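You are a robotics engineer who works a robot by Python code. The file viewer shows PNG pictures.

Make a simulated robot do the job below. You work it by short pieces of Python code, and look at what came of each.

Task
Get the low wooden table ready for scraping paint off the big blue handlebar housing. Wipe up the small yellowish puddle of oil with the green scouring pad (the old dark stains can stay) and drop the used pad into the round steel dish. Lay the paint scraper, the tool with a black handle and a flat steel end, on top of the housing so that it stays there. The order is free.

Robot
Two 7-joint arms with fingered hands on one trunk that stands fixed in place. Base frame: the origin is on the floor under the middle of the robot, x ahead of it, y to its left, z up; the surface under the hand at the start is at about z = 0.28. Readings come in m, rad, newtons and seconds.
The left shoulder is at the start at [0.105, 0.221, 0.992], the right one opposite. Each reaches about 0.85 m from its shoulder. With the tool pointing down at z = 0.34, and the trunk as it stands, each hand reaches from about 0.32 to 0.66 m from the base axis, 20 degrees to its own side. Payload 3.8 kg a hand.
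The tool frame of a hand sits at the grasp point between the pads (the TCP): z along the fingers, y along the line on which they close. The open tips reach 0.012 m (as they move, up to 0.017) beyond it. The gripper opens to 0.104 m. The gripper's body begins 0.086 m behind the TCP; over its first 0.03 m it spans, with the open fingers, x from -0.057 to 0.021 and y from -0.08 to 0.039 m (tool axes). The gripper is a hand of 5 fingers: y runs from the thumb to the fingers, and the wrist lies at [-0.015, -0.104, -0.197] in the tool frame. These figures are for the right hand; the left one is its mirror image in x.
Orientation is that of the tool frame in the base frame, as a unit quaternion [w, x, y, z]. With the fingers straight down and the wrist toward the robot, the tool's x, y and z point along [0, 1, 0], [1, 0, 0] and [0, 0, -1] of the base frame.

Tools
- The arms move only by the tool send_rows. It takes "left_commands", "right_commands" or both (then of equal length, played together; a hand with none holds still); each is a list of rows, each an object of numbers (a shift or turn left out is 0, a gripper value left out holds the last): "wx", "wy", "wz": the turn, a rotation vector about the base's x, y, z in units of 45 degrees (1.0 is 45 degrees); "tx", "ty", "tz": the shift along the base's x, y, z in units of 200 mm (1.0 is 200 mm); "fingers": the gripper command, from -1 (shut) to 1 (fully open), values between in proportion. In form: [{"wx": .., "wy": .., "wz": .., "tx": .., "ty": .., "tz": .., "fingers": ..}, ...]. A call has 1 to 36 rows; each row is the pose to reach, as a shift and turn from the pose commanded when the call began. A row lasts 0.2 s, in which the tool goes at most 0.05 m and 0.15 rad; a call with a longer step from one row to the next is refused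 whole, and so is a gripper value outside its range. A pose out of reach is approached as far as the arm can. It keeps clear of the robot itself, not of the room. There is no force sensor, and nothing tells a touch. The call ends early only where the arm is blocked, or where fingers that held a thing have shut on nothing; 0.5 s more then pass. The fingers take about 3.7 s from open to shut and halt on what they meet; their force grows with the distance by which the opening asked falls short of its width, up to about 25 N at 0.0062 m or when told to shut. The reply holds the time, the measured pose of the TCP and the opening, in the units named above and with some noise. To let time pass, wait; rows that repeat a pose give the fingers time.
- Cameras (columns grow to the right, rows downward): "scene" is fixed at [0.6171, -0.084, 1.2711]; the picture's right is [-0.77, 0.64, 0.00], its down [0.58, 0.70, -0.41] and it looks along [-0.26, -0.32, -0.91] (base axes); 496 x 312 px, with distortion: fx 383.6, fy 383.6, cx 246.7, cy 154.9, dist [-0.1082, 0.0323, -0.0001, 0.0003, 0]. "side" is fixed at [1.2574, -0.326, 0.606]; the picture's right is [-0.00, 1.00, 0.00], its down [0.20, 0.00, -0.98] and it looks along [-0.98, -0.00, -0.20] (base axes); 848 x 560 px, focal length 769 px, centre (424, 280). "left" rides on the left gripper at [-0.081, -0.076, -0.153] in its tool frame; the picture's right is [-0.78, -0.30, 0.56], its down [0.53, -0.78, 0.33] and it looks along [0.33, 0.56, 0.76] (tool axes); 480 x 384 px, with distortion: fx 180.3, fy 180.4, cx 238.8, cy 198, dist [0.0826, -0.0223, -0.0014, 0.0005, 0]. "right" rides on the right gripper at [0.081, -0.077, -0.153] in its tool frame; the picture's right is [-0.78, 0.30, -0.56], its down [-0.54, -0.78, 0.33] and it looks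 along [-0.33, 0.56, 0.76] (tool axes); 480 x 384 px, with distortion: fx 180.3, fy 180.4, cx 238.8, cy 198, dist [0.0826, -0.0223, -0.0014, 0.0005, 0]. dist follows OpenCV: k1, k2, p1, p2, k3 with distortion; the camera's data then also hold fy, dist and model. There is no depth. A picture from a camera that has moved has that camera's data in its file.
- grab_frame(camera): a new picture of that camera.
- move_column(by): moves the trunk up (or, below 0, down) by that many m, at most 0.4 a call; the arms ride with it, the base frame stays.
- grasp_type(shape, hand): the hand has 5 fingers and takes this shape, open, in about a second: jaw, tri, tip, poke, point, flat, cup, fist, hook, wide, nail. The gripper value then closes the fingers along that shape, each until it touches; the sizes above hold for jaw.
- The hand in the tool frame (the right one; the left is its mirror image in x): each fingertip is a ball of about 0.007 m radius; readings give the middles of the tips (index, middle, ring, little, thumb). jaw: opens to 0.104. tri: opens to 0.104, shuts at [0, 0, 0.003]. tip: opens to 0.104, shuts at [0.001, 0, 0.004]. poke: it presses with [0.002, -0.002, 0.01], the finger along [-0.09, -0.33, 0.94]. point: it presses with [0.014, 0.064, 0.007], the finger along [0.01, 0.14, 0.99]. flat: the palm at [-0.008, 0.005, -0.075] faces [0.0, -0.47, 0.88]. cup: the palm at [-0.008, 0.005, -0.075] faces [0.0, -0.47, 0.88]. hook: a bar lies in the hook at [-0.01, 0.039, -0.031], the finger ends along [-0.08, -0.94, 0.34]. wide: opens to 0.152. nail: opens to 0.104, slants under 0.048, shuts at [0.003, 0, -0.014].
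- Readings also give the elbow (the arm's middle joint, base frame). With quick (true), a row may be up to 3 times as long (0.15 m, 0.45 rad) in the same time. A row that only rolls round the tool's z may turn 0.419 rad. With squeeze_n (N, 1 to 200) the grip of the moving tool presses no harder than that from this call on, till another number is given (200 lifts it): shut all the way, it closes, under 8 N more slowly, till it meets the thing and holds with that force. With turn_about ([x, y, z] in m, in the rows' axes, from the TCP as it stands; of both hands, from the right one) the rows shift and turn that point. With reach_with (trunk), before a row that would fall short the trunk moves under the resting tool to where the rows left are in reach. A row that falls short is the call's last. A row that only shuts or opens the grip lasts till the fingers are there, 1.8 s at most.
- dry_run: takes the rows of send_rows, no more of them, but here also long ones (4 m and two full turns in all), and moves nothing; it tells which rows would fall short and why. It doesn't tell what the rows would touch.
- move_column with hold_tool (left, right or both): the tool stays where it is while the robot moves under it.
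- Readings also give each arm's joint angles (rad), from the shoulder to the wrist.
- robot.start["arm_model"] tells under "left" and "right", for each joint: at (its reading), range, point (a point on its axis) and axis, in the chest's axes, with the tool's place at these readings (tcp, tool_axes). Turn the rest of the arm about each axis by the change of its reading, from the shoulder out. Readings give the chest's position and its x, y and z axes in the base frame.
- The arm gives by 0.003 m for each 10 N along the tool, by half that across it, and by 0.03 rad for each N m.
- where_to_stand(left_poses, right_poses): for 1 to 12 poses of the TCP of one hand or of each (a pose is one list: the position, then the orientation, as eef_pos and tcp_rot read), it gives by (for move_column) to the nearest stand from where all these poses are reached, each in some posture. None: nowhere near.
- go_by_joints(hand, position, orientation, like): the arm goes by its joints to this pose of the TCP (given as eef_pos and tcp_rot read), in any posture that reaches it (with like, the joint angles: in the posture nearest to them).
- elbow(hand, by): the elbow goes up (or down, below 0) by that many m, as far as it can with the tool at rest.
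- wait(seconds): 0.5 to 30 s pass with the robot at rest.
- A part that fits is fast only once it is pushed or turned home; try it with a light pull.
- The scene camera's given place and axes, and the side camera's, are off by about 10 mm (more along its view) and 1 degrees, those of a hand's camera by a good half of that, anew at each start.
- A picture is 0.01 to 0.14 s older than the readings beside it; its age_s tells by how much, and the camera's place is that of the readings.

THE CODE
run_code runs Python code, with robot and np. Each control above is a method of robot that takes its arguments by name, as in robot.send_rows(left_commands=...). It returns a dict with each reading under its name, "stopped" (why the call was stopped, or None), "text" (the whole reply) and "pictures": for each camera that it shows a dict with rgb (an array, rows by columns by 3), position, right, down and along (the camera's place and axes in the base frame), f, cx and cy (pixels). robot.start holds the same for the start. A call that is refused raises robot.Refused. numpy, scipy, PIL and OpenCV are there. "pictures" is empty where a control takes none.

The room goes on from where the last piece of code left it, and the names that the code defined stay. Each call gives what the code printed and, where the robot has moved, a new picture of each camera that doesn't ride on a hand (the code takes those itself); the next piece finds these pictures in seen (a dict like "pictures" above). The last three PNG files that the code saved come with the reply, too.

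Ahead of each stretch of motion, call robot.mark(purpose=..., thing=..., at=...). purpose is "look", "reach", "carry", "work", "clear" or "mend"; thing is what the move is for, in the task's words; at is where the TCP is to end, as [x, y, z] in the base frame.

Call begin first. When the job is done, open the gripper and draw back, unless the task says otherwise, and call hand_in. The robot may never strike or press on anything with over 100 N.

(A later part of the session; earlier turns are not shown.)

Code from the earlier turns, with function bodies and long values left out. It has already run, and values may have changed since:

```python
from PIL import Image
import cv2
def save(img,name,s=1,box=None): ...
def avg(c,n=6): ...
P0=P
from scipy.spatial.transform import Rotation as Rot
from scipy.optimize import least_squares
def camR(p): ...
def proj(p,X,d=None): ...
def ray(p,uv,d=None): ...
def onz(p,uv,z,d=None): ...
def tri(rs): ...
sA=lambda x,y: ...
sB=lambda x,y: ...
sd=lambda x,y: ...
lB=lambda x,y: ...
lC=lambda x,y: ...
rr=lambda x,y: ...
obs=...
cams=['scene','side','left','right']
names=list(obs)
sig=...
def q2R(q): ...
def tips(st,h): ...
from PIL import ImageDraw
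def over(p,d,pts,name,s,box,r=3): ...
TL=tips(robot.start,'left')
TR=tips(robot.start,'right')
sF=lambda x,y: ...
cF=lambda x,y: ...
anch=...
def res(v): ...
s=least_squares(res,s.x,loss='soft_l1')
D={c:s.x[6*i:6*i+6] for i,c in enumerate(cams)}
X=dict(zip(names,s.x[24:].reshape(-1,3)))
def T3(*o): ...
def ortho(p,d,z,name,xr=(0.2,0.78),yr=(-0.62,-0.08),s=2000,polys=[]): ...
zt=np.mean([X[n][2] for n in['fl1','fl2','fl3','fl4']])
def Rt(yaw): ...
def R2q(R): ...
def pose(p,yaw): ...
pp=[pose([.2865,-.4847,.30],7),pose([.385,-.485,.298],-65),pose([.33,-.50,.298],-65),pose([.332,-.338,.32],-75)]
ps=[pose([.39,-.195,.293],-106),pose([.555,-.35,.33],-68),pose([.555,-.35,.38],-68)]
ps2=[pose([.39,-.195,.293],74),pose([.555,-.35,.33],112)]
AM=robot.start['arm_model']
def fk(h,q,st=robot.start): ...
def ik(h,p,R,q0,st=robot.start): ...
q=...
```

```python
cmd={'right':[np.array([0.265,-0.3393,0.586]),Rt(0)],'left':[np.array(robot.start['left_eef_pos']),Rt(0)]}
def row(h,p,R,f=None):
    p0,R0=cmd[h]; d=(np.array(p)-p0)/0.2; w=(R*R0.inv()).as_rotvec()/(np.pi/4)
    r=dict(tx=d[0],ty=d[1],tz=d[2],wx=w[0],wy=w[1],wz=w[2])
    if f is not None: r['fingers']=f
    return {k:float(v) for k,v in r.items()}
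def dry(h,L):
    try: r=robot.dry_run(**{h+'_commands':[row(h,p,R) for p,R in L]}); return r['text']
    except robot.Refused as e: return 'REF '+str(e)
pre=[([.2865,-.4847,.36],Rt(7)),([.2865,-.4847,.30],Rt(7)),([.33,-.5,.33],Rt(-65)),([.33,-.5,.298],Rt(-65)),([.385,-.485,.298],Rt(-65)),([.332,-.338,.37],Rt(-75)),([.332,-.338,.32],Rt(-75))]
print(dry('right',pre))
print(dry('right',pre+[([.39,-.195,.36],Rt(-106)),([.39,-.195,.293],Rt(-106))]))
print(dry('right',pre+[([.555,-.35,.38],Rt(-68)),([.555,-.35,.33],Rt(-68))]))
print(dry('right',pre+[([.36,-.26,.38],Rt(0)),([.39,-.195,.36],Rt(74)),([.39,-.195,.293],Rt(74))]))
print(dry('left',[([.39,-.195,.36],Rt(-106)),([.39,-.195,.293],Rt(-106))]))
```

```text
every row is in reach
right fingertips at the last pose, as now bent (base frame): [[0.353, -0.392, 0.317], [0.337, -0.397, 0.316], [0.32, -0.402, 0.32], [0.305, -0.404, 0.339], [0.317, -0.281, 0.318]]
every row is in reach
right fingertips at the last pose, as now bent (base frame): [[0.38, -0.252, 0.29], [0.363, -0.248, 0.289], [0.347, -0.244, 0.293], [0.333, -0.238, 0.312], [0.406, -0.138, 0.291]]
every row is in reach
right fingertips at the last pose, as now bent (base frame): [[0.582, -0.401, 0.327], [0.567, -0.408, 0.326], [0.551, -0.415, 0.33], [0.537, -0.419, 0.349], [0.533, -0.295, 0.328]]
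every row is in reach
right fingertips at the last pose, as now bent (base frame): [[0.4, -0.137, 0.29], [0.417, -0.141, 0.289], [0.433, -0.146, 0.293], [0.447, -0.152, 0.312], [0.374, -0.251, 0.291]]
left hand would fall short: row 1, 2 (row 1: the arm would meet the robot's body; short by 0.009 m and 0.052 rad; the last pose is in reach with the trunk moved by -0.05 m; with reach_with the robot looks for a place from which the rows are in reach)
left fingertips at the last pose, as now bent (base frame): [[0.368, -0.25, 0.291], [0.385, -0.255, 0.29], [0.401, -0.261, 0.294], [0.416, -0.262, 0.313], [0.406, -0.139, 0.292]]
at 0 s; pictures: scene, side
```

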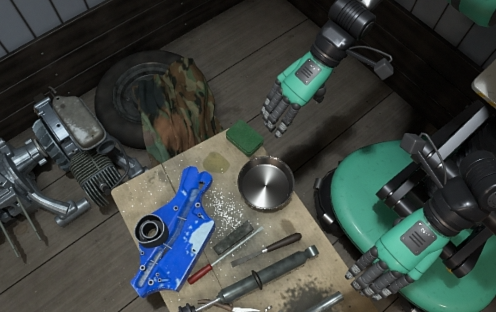

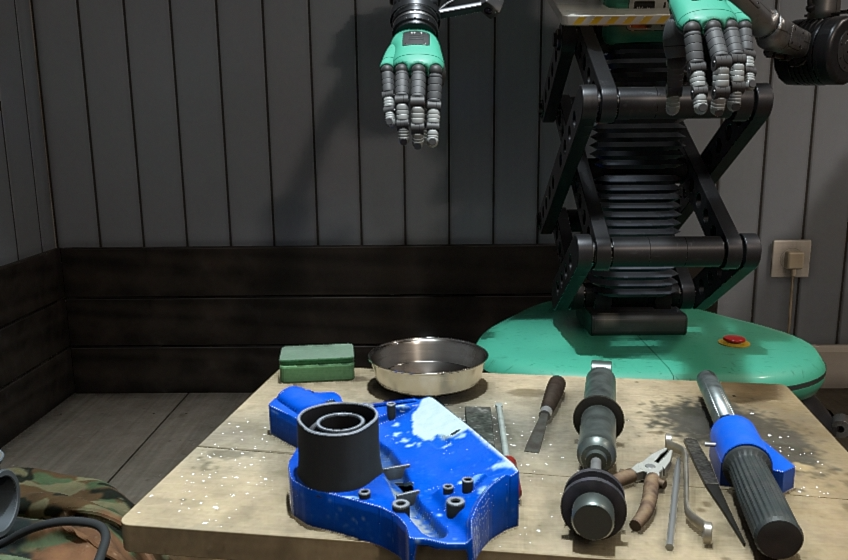

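```python
from scipy.interpolate import PchipInterpolator
fv=lambda w: float(np.clip(2*w/0.104-1,-1,1))
def plan(h,wps,v=0.04,w=0.13,n=None):
    p0,R0=cmd[h]
    Q=np.array([np.r_[p0,0,0,0]]+[np.r_[p,(R*R0.inv()).as_rotvec()] for p,R in wps])
    d=np.diff(Q,axis=0); c=np.maximum(np.maximum(np.linalg.norm(d[:,:3],axis=1)/v,np.linalg.norm(d[:,3:],axis=1)/w),1e-3)
    s=np.r_[0,np.cumsum(c)]; I=PchipInterpolator(s,Q); N=n or max(2,int(np.ceil(s[-1])))
    while True:
        u=np.arange(N+1)/N; e=0.5*u+0.5*(3*u*u-2*u**3); Z=I(e*s[-1]); dd=np.diff(Z,axis=0)
        if n or (np.linalg.norm(dd[:,:3],axis=1).max()<=min(v*1.2,.049) and np.linalg.norm(dd[:,3:],axis=1).max()<=min(w*1.2,.147)): break
        N+=1
    return [(z[:3],Rot.from_rotvec(z[3:])*R0) for z in Z[1:]]
last=robot.start
def send(L,f=None,h='right',other=None,**kw):
    global last
    fs=f if isinstance(f,(list,np.ndarray)) else [f]*len(L)
    a={h+'_commands':[row(h,p,R,ff) for (p,R),ff in zip(L,fs)]}
    o='left' if h=='right' else 'right'
    if other: a[o+'_commands']=[row(o,p,R) for p,R in other]
    r=robot.send_rows(**a,**kw); last=r
    cmd[h]=[np.array(L[-1][0],float),L[-1][1]]
    if other: cmd[o]=[np.array(other[-1][0],float),other[-1][1]]
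    print('rows',len(L),'stopped',r['stopped'],'t',r['time_s']); 
    print(' pos',r[h+'_eef_pos'],'err',np.array(r[h+'_eef_pos'])-cmd[h][0],'rot err',(q2R(r[h+'_tcp_rot'])*cmd[h][1].inv()).as_rotvec(),'w',r[h+'_gripper_width'])
    print(' tips',r[h+'_fingertips'])
    if r['stopped'] or 'short' in r['text']: print(r['text'])
    return r
gp=np.array([0.2859,-0.4797,0.303])
robot.mark(purpose='reach',thing='green scouring pad',at=gp.tolist())
L=plan('right',[([.283,-.465,.42],Rt(6)),([gp[0],gp[1],.355],Rt(7))])
r=send(L,list(np.linspace(1,fv(0.09),len(L))))
print(r['text'])
P1={c:avg(c,4) for c in ['scene','side','right']}; S1=r
padtop=np.array([[0.3116,-0.4343,0.3121],[0.3227,-0.5268,0.3121],[0.2614,-0.5355,0.3121],[0.2501,-0.442,0.3121]])
over(P1['right'],D['right'],np.r_[padtop,tips(r,'right'),[X['dish'],X['fl4'],X['file1'],X['file2'],X['sdtip']]],'a.png',3,(0,0,480,384))
over(P1['side'],D['side'],np.r_[padtop,tips(r,'right')],'b.png',6,(230,240,430,420))
```

```text
rows 8 stopped None t 2.1
 pos [0.2865, -0.4817, 0.3552] err [ 0.0006 -0.002   0.0002] rot err [ 0.0015 -0.0013  0.001 ] w 0.0886
 tips [[0.0056, 0.0527, 0.0039], [-0.0104, 0.0525, 0.0037], [-0.0269, 0.0517, 0.0], [-0.0413, 0.0487, -0.0152], [0.0002, -0.0515, 0.0028]]
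time_s: 2.1
left_eef_pos: [0.3616, -0.0443, 0.6193]
left_tcp_rot: [0.0, 0.706, 0.708, 0.0]
left_gripper_width: 0.1034
left_shape: jaw
left_fingertips: [[-0.0059, 0.0575, 0.0031], [0.0117, 0.0592, 0.0042], [0.0284, 0.0595, -0.0002], [0.0422, 0.0568, -0.0191], [-0.0004, -0.0589, 0.002]]
left_joint angles: [0.229, 0.105, -0.998, 2.176, -0.571, -1.623, 0.845]
left_elbow: [0.0903, 0.2271, 0.7002]
right_eef_pos: [0.2865, -0.4817, 0.3552]
right_tcp_rot: [0.0, 0.662, 0.749, 0.001]
right_gripper_width: 0.0886
right_shape: jaw
right_fingertips: [[0.0056, 0.0527, 0.0039], [-0.0104, 0.0525, 0.0037], [-0.0269, 0.0517, 0.0], [-0.0413, 0.0487, -0.0152], [0.0002, -0.0515, 0.0028]]
right_joint angles: [-0.12, 1.138, -0.654, 1.288, 0.888, 0.257, 0.237]
right_elbow: [0.0662, -0.4785, 0.857]
right joints allow a turn about the tool's z of: [0.175, -4.712]
trunk travel left (down, up): [-0.093, 0.364]
chest position: [0.0674, -0.0007, 1.006]
chest axes: [[0.9415, 0.0, -0.3371], [0.0, 1.0, 0.0001], [0.3371, -0.0001, 0.9415]]
at 2 s; pictures: scene, side, a.png, b.png
```

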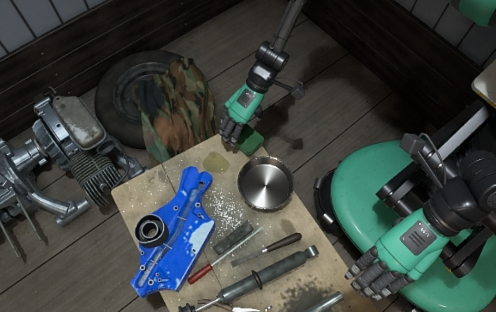

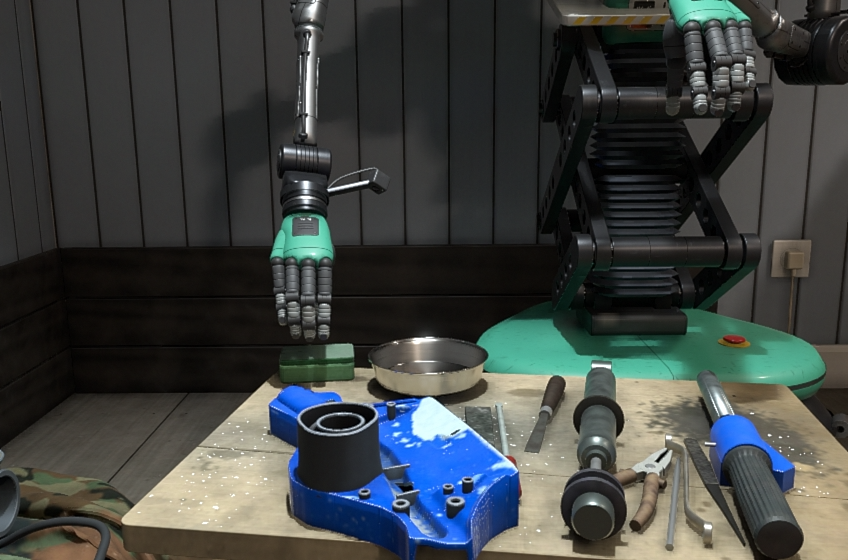

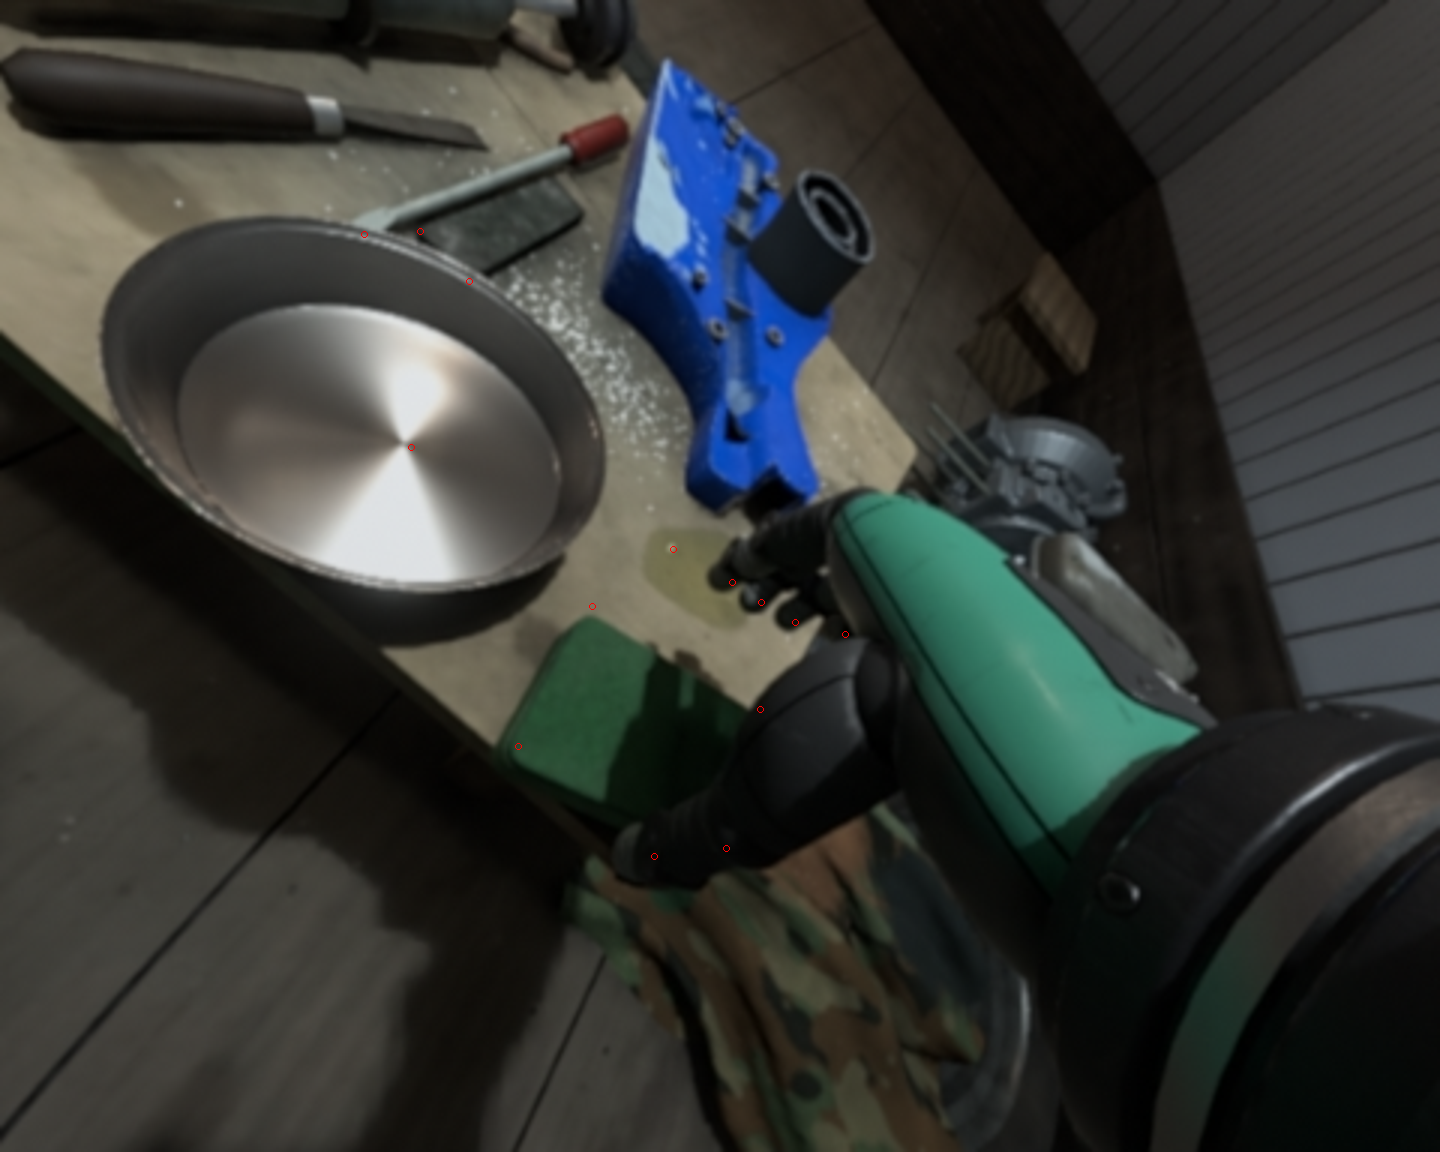

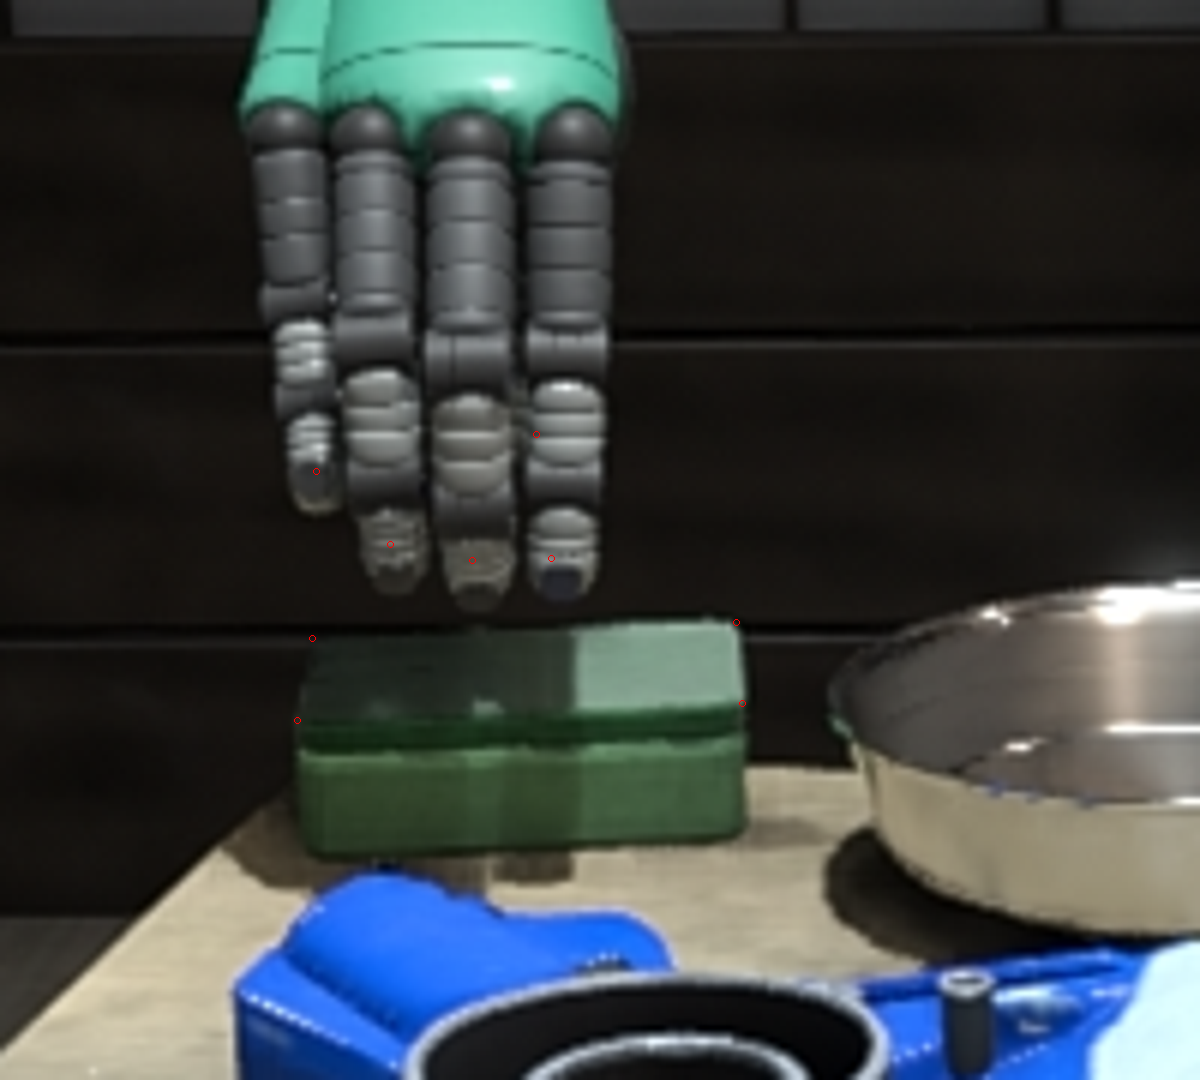

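```python
gp=np.array([0.2840,-0.4785,0.3015])
robot.mark(purpose='reach',thing='green scouring pad',at=gp.tolist())
L=plan('right',[(gp,Rt(7))],v=0.02)
f=[fv(0.088)]*(len(L)-1)+[fv(0.08)]
r=send(L+[L[-1]],f+[-1],squeeze_n=18)
P2={c:avg(c,4) for c in ['scene','side','right']}; S2=r
over(P2['right'],D['right'],np.r_[padtop,tips(r,'right'),[X['dish'],X['fl4'],X['file1'],X['file2'],X['sdtip']]],'a.png',3,(0,0,480,384))
over(P2['side'],D['side'],np.r_[padtop,tips(r,'right')],'b.png',6,(230,240,430,420))
```

```text
rows 4 stopped None t 7.2
 pos [0.2832, -0.4791, 0.302] err [-0.0008 -0.0006  0.0005] rot err [0.0013 0.0015 0.0023] w 0.0135
 tips [[0.004, 0.0001, 0.0032], [-0.0124, -0.001, 0.0025], [-0.0283, 0.002, 0.0015], [-0.0427, 0.0409, -0.012], [0.0021, -0.0345, 0.0023]]
at 8 s; pictures: scene, side, a.png, b.png
```

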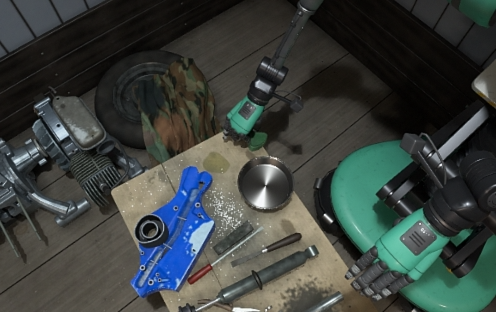

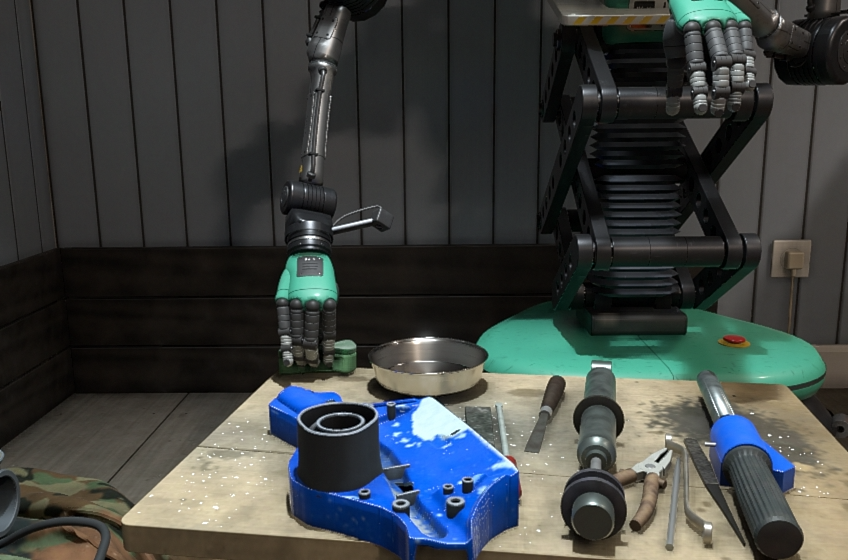

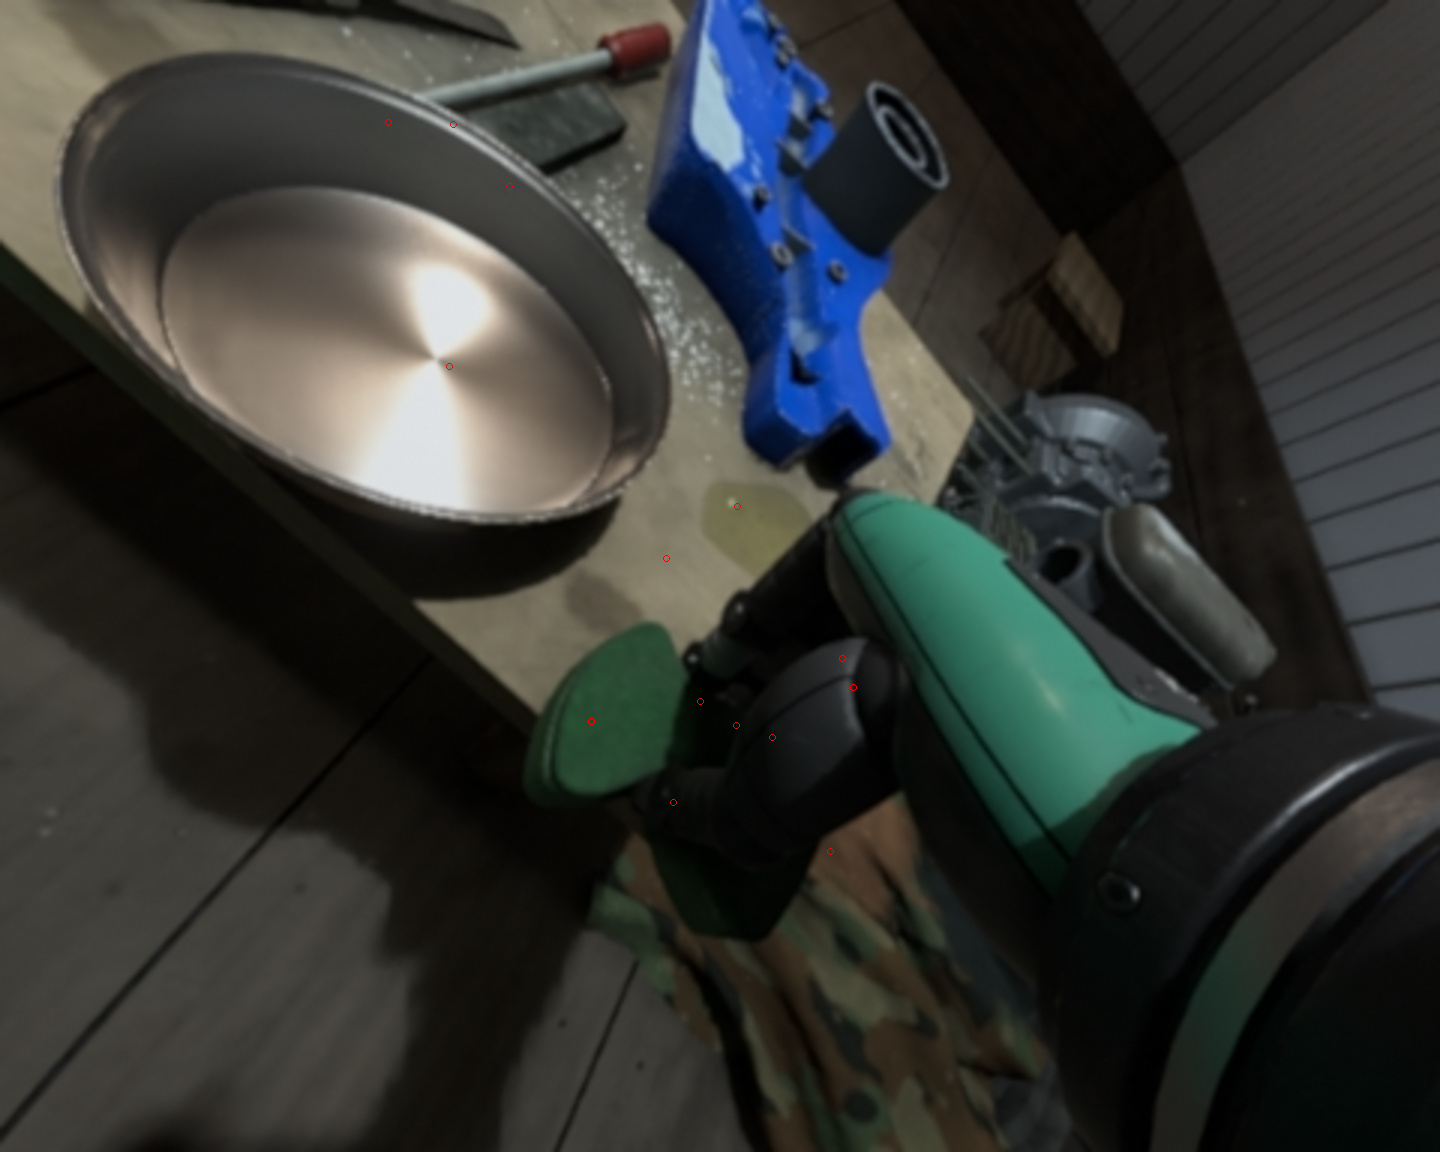

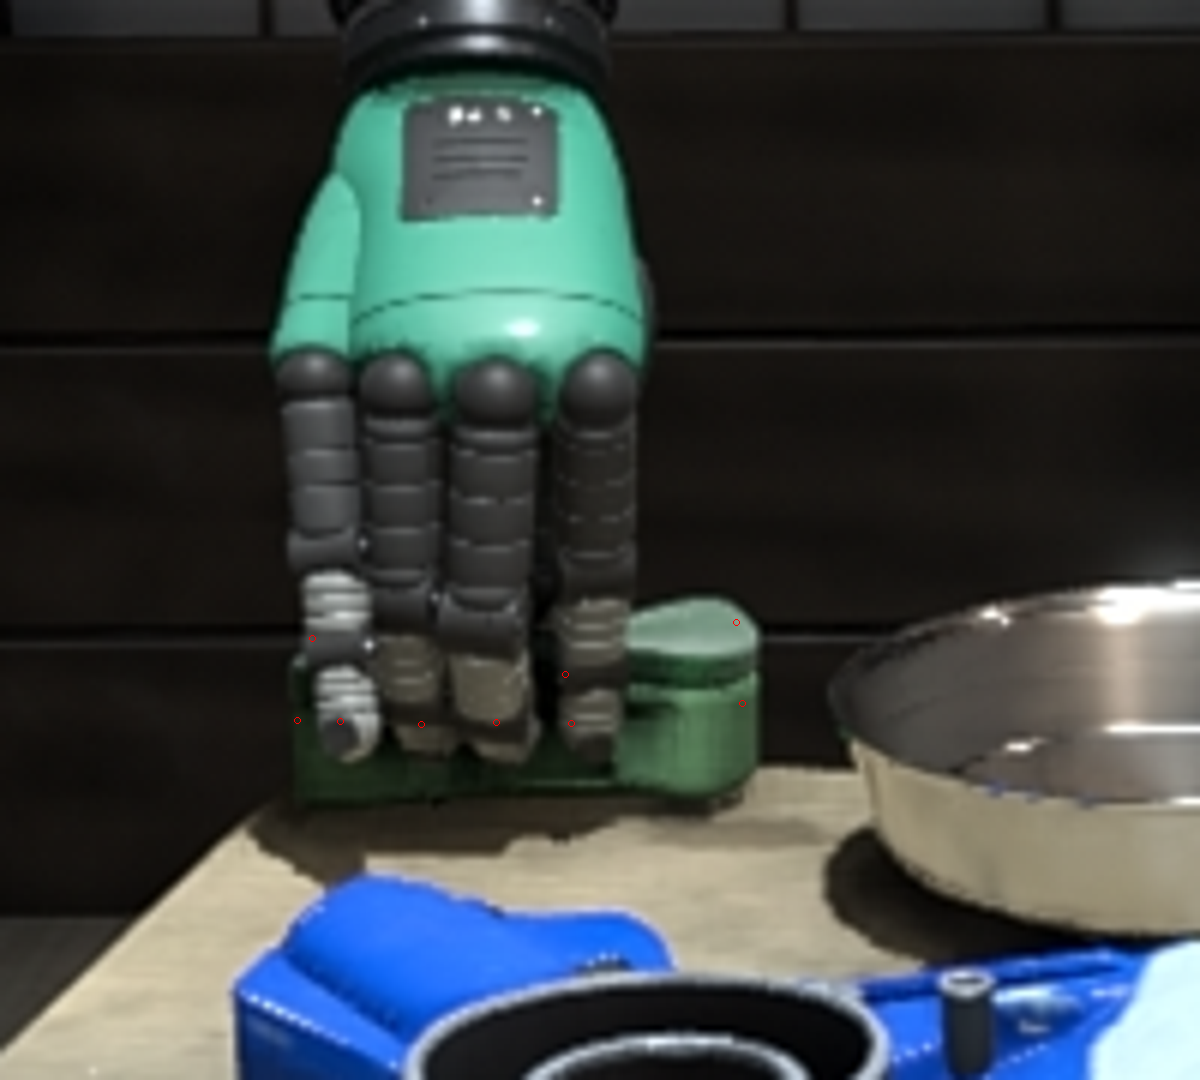

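```python
robot.mark(purpose='mend',thing='green scouring pad',at=gp.tolist())
r=send([tuple(cmd['right'])],[fv(0.042)])
P3={c:avg(c,4) for c in ['scene','side','right']}; S3=r
def bright(p,g=0.6):
    q=dict(p); q['rgb']=255*(np.asarray(p['rgb'])/255.)**g; return q
over(bright(P3['right']),D['right'],np.r_[padtop,tips(r,'right')],'a.png',7,(150,160,320,330))
over(bright(P3['side']),D['side'],np.r_[padtop,tips(r,'right')],'b.png',8,(250,280,400,410))
over(bright(P3['scene']),D['scene'],np.r_[padtop,tips(r,'right')],'c.png',10,(190,90,300,190))
```

```text
rows 1 stopped None t 8.8
 pos [0.2841, -0.4766, 0.3012] err [ 0.0001  0.0019 -0.0003] rot err [ 0.0015 -0.0013  0.001 ] w 0.043
 tips [[0.0059, 0.0304, 0.0028], [-0.0109, 0.0311, 0.0045], [-0.0273, 0.0302, 0.0], [-0.0421, 0.0303, -0.012], [0.0014, -0.0225, 0.0023]]
at 10 s; pictures: scene, side, a.png, b.png, c.png
```

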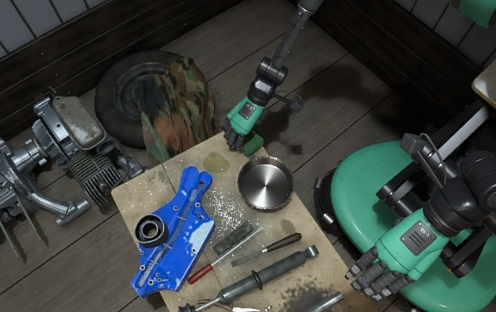

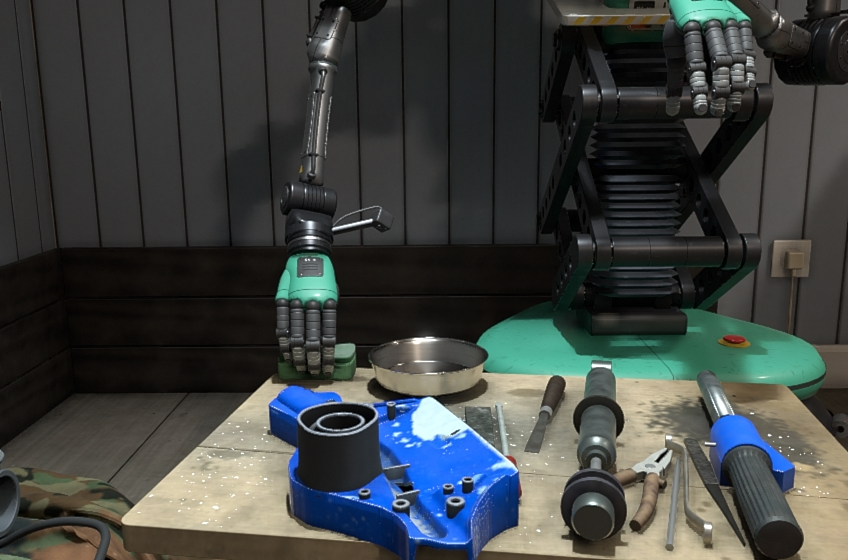

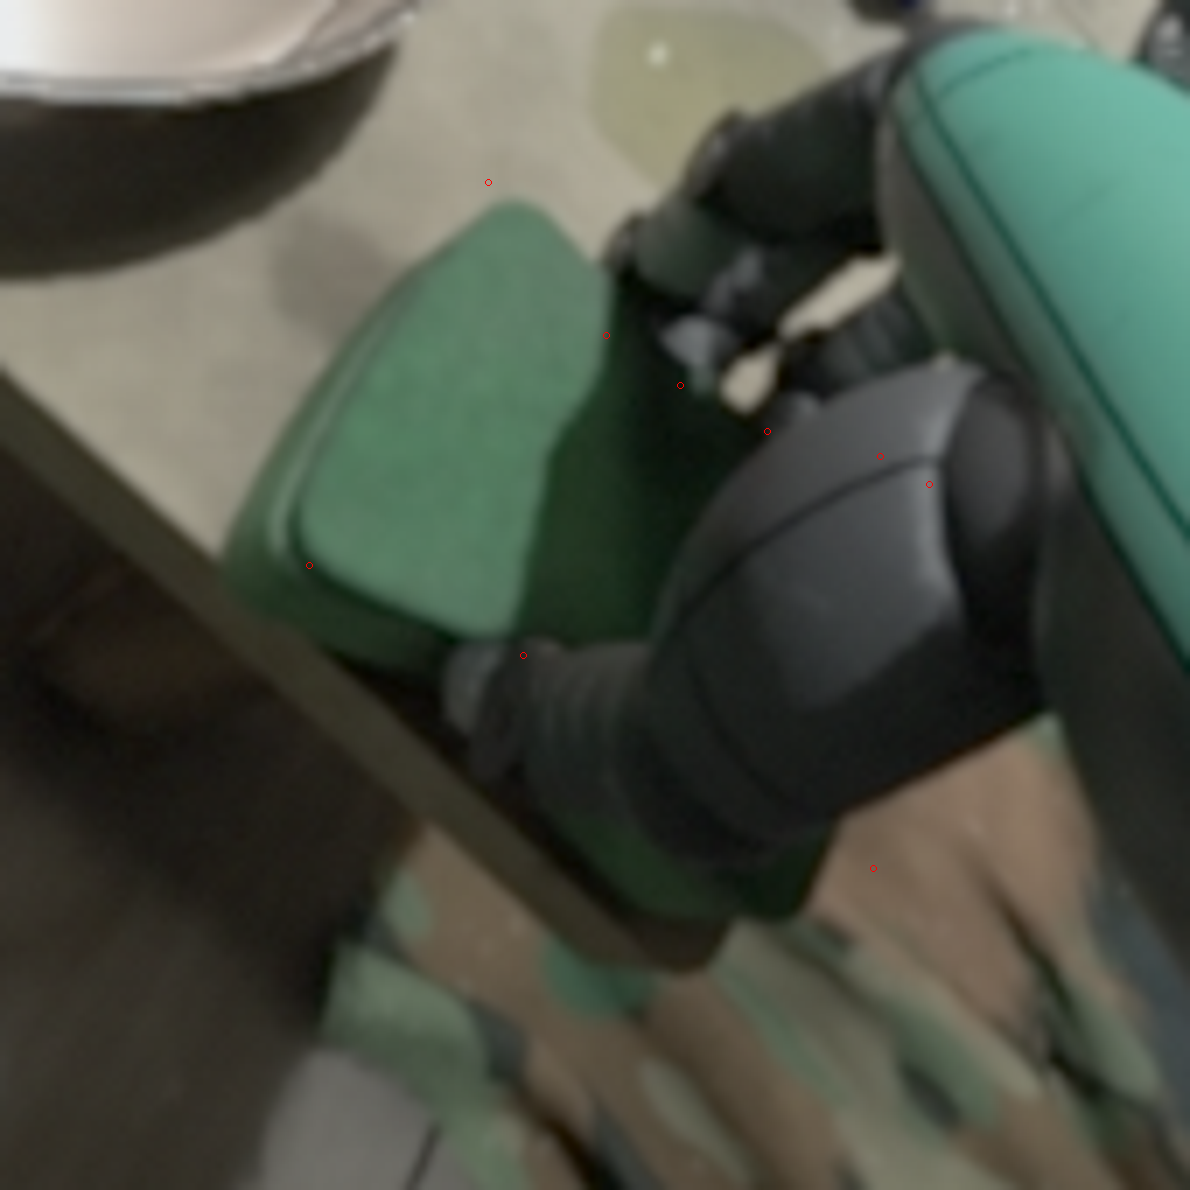

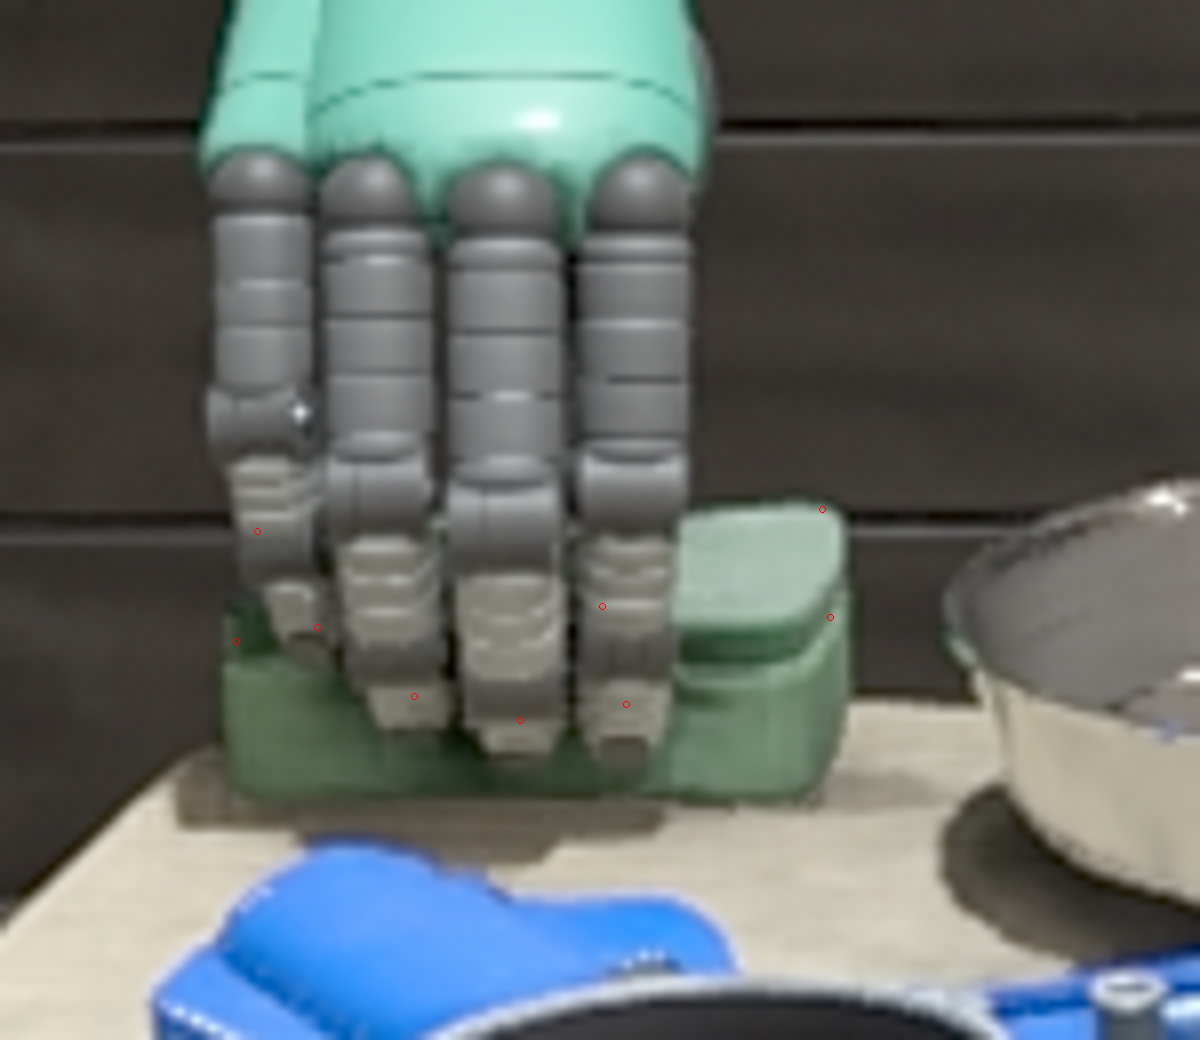

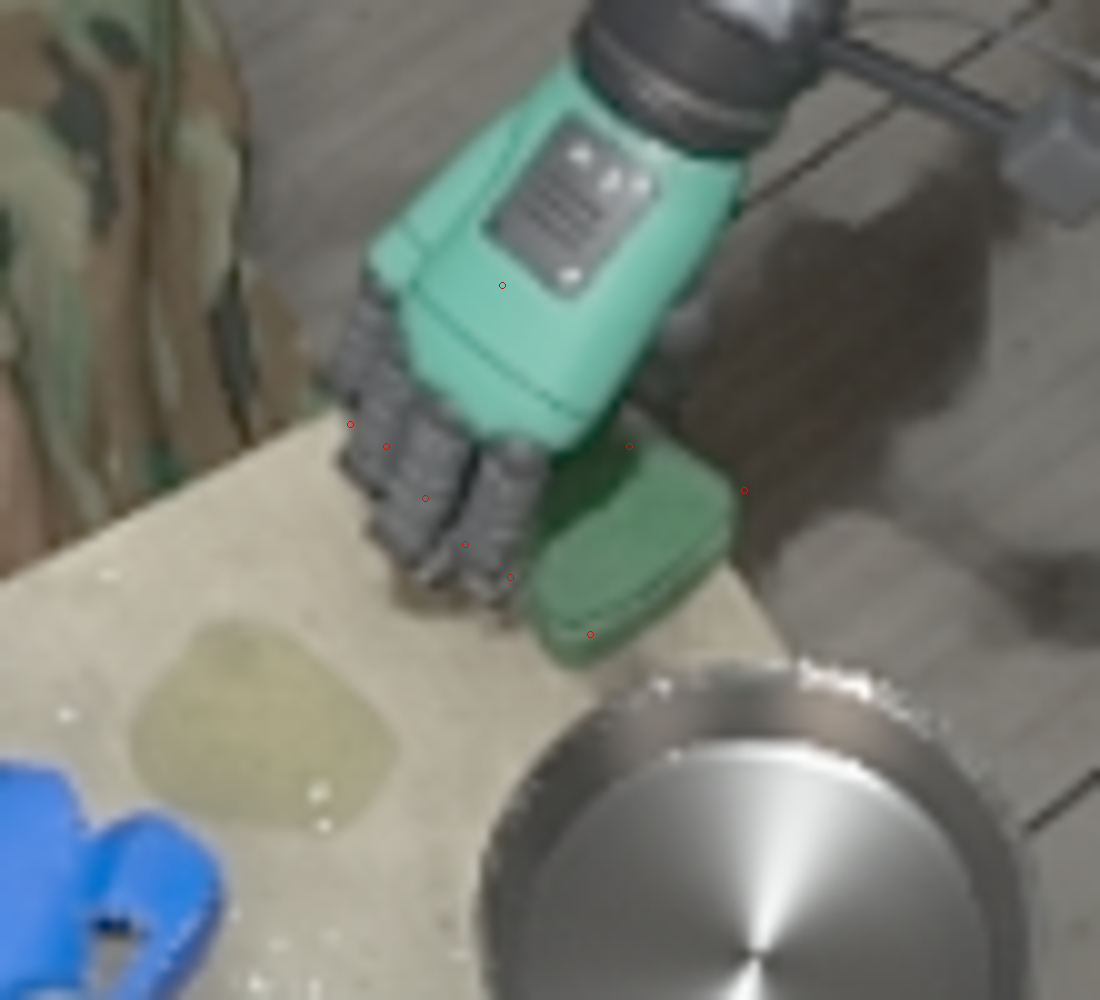

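```python
nv=np.array([np.cos(np.radians(25)),np.sin(np.radians(25)),0]); tv=np.array([-nv[1],nv[0],0])
W=lambda n,t,z: nv*n+tv*t+np.array([0,0,z])
tgt=W(0.088,-0.594,0.315)
robot.mark(purpose='carry',thing='green scouring pad',at=tgt.tolist())
L=plan('right',[(gp+[0.002,-0.002,0.022],Rt(3)),(W(0.078,-0.58,0.327),Rt(-40)),(tgt,Rt(-65))],v=0.02)
r=send(L)
P4={c:avg(c,4) for c in ['scene','side','right']}; S4=r
def padpts(r,z=0.0215):
    return q2R(r['right_tcp_rot']).apply([[x,y,zz] for x in(0.043,-0.054) for y in(-0.029,0.033) for zz in(z,z-0.032)])+np.array(r['right_eef_pos'])
over(bright(P4['right']),D['right'],np.r_[padpts(r),[X['dish'],X['fl4'],X['b7'],X['b8']]],'a.png',4,(60,60,380,330))
over(bright(P4['side']),D['side'],np.r_[padpts(r)],'b.png',8,(230,280,380,410))
ortho(bright(P4['right']),D['right'],0.28,'c.png',(0.28,0.52),(-0.60,-0.36),4000)
print(r['right_joint angles'],r['right_elbow'])
```

```text
rows 13 stopped None t 13.7
 pos [0.3314, -0.5007, 0.3152] err [0.0006 0.0005 0.0002] rot err [ 0.0024 -0.0015  0.0032] w 0.0394
 tips [[0.0063, 0.0289, 0.0048], [-0.0109, 0.0285, 0.0035], [-0.0281, 0.0251, 0.0009], [-0.0431, 0.025, -0.0114], [0.0012, -0.0309, 0.004]]
[0.028, 0.202, 0.333, 1.215, -0.389, -0.595, 1.21] [0.0465, -0.2917, 0.7135]
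at 14 s; pictures: scene, side, a.png, b.png, c.png
```

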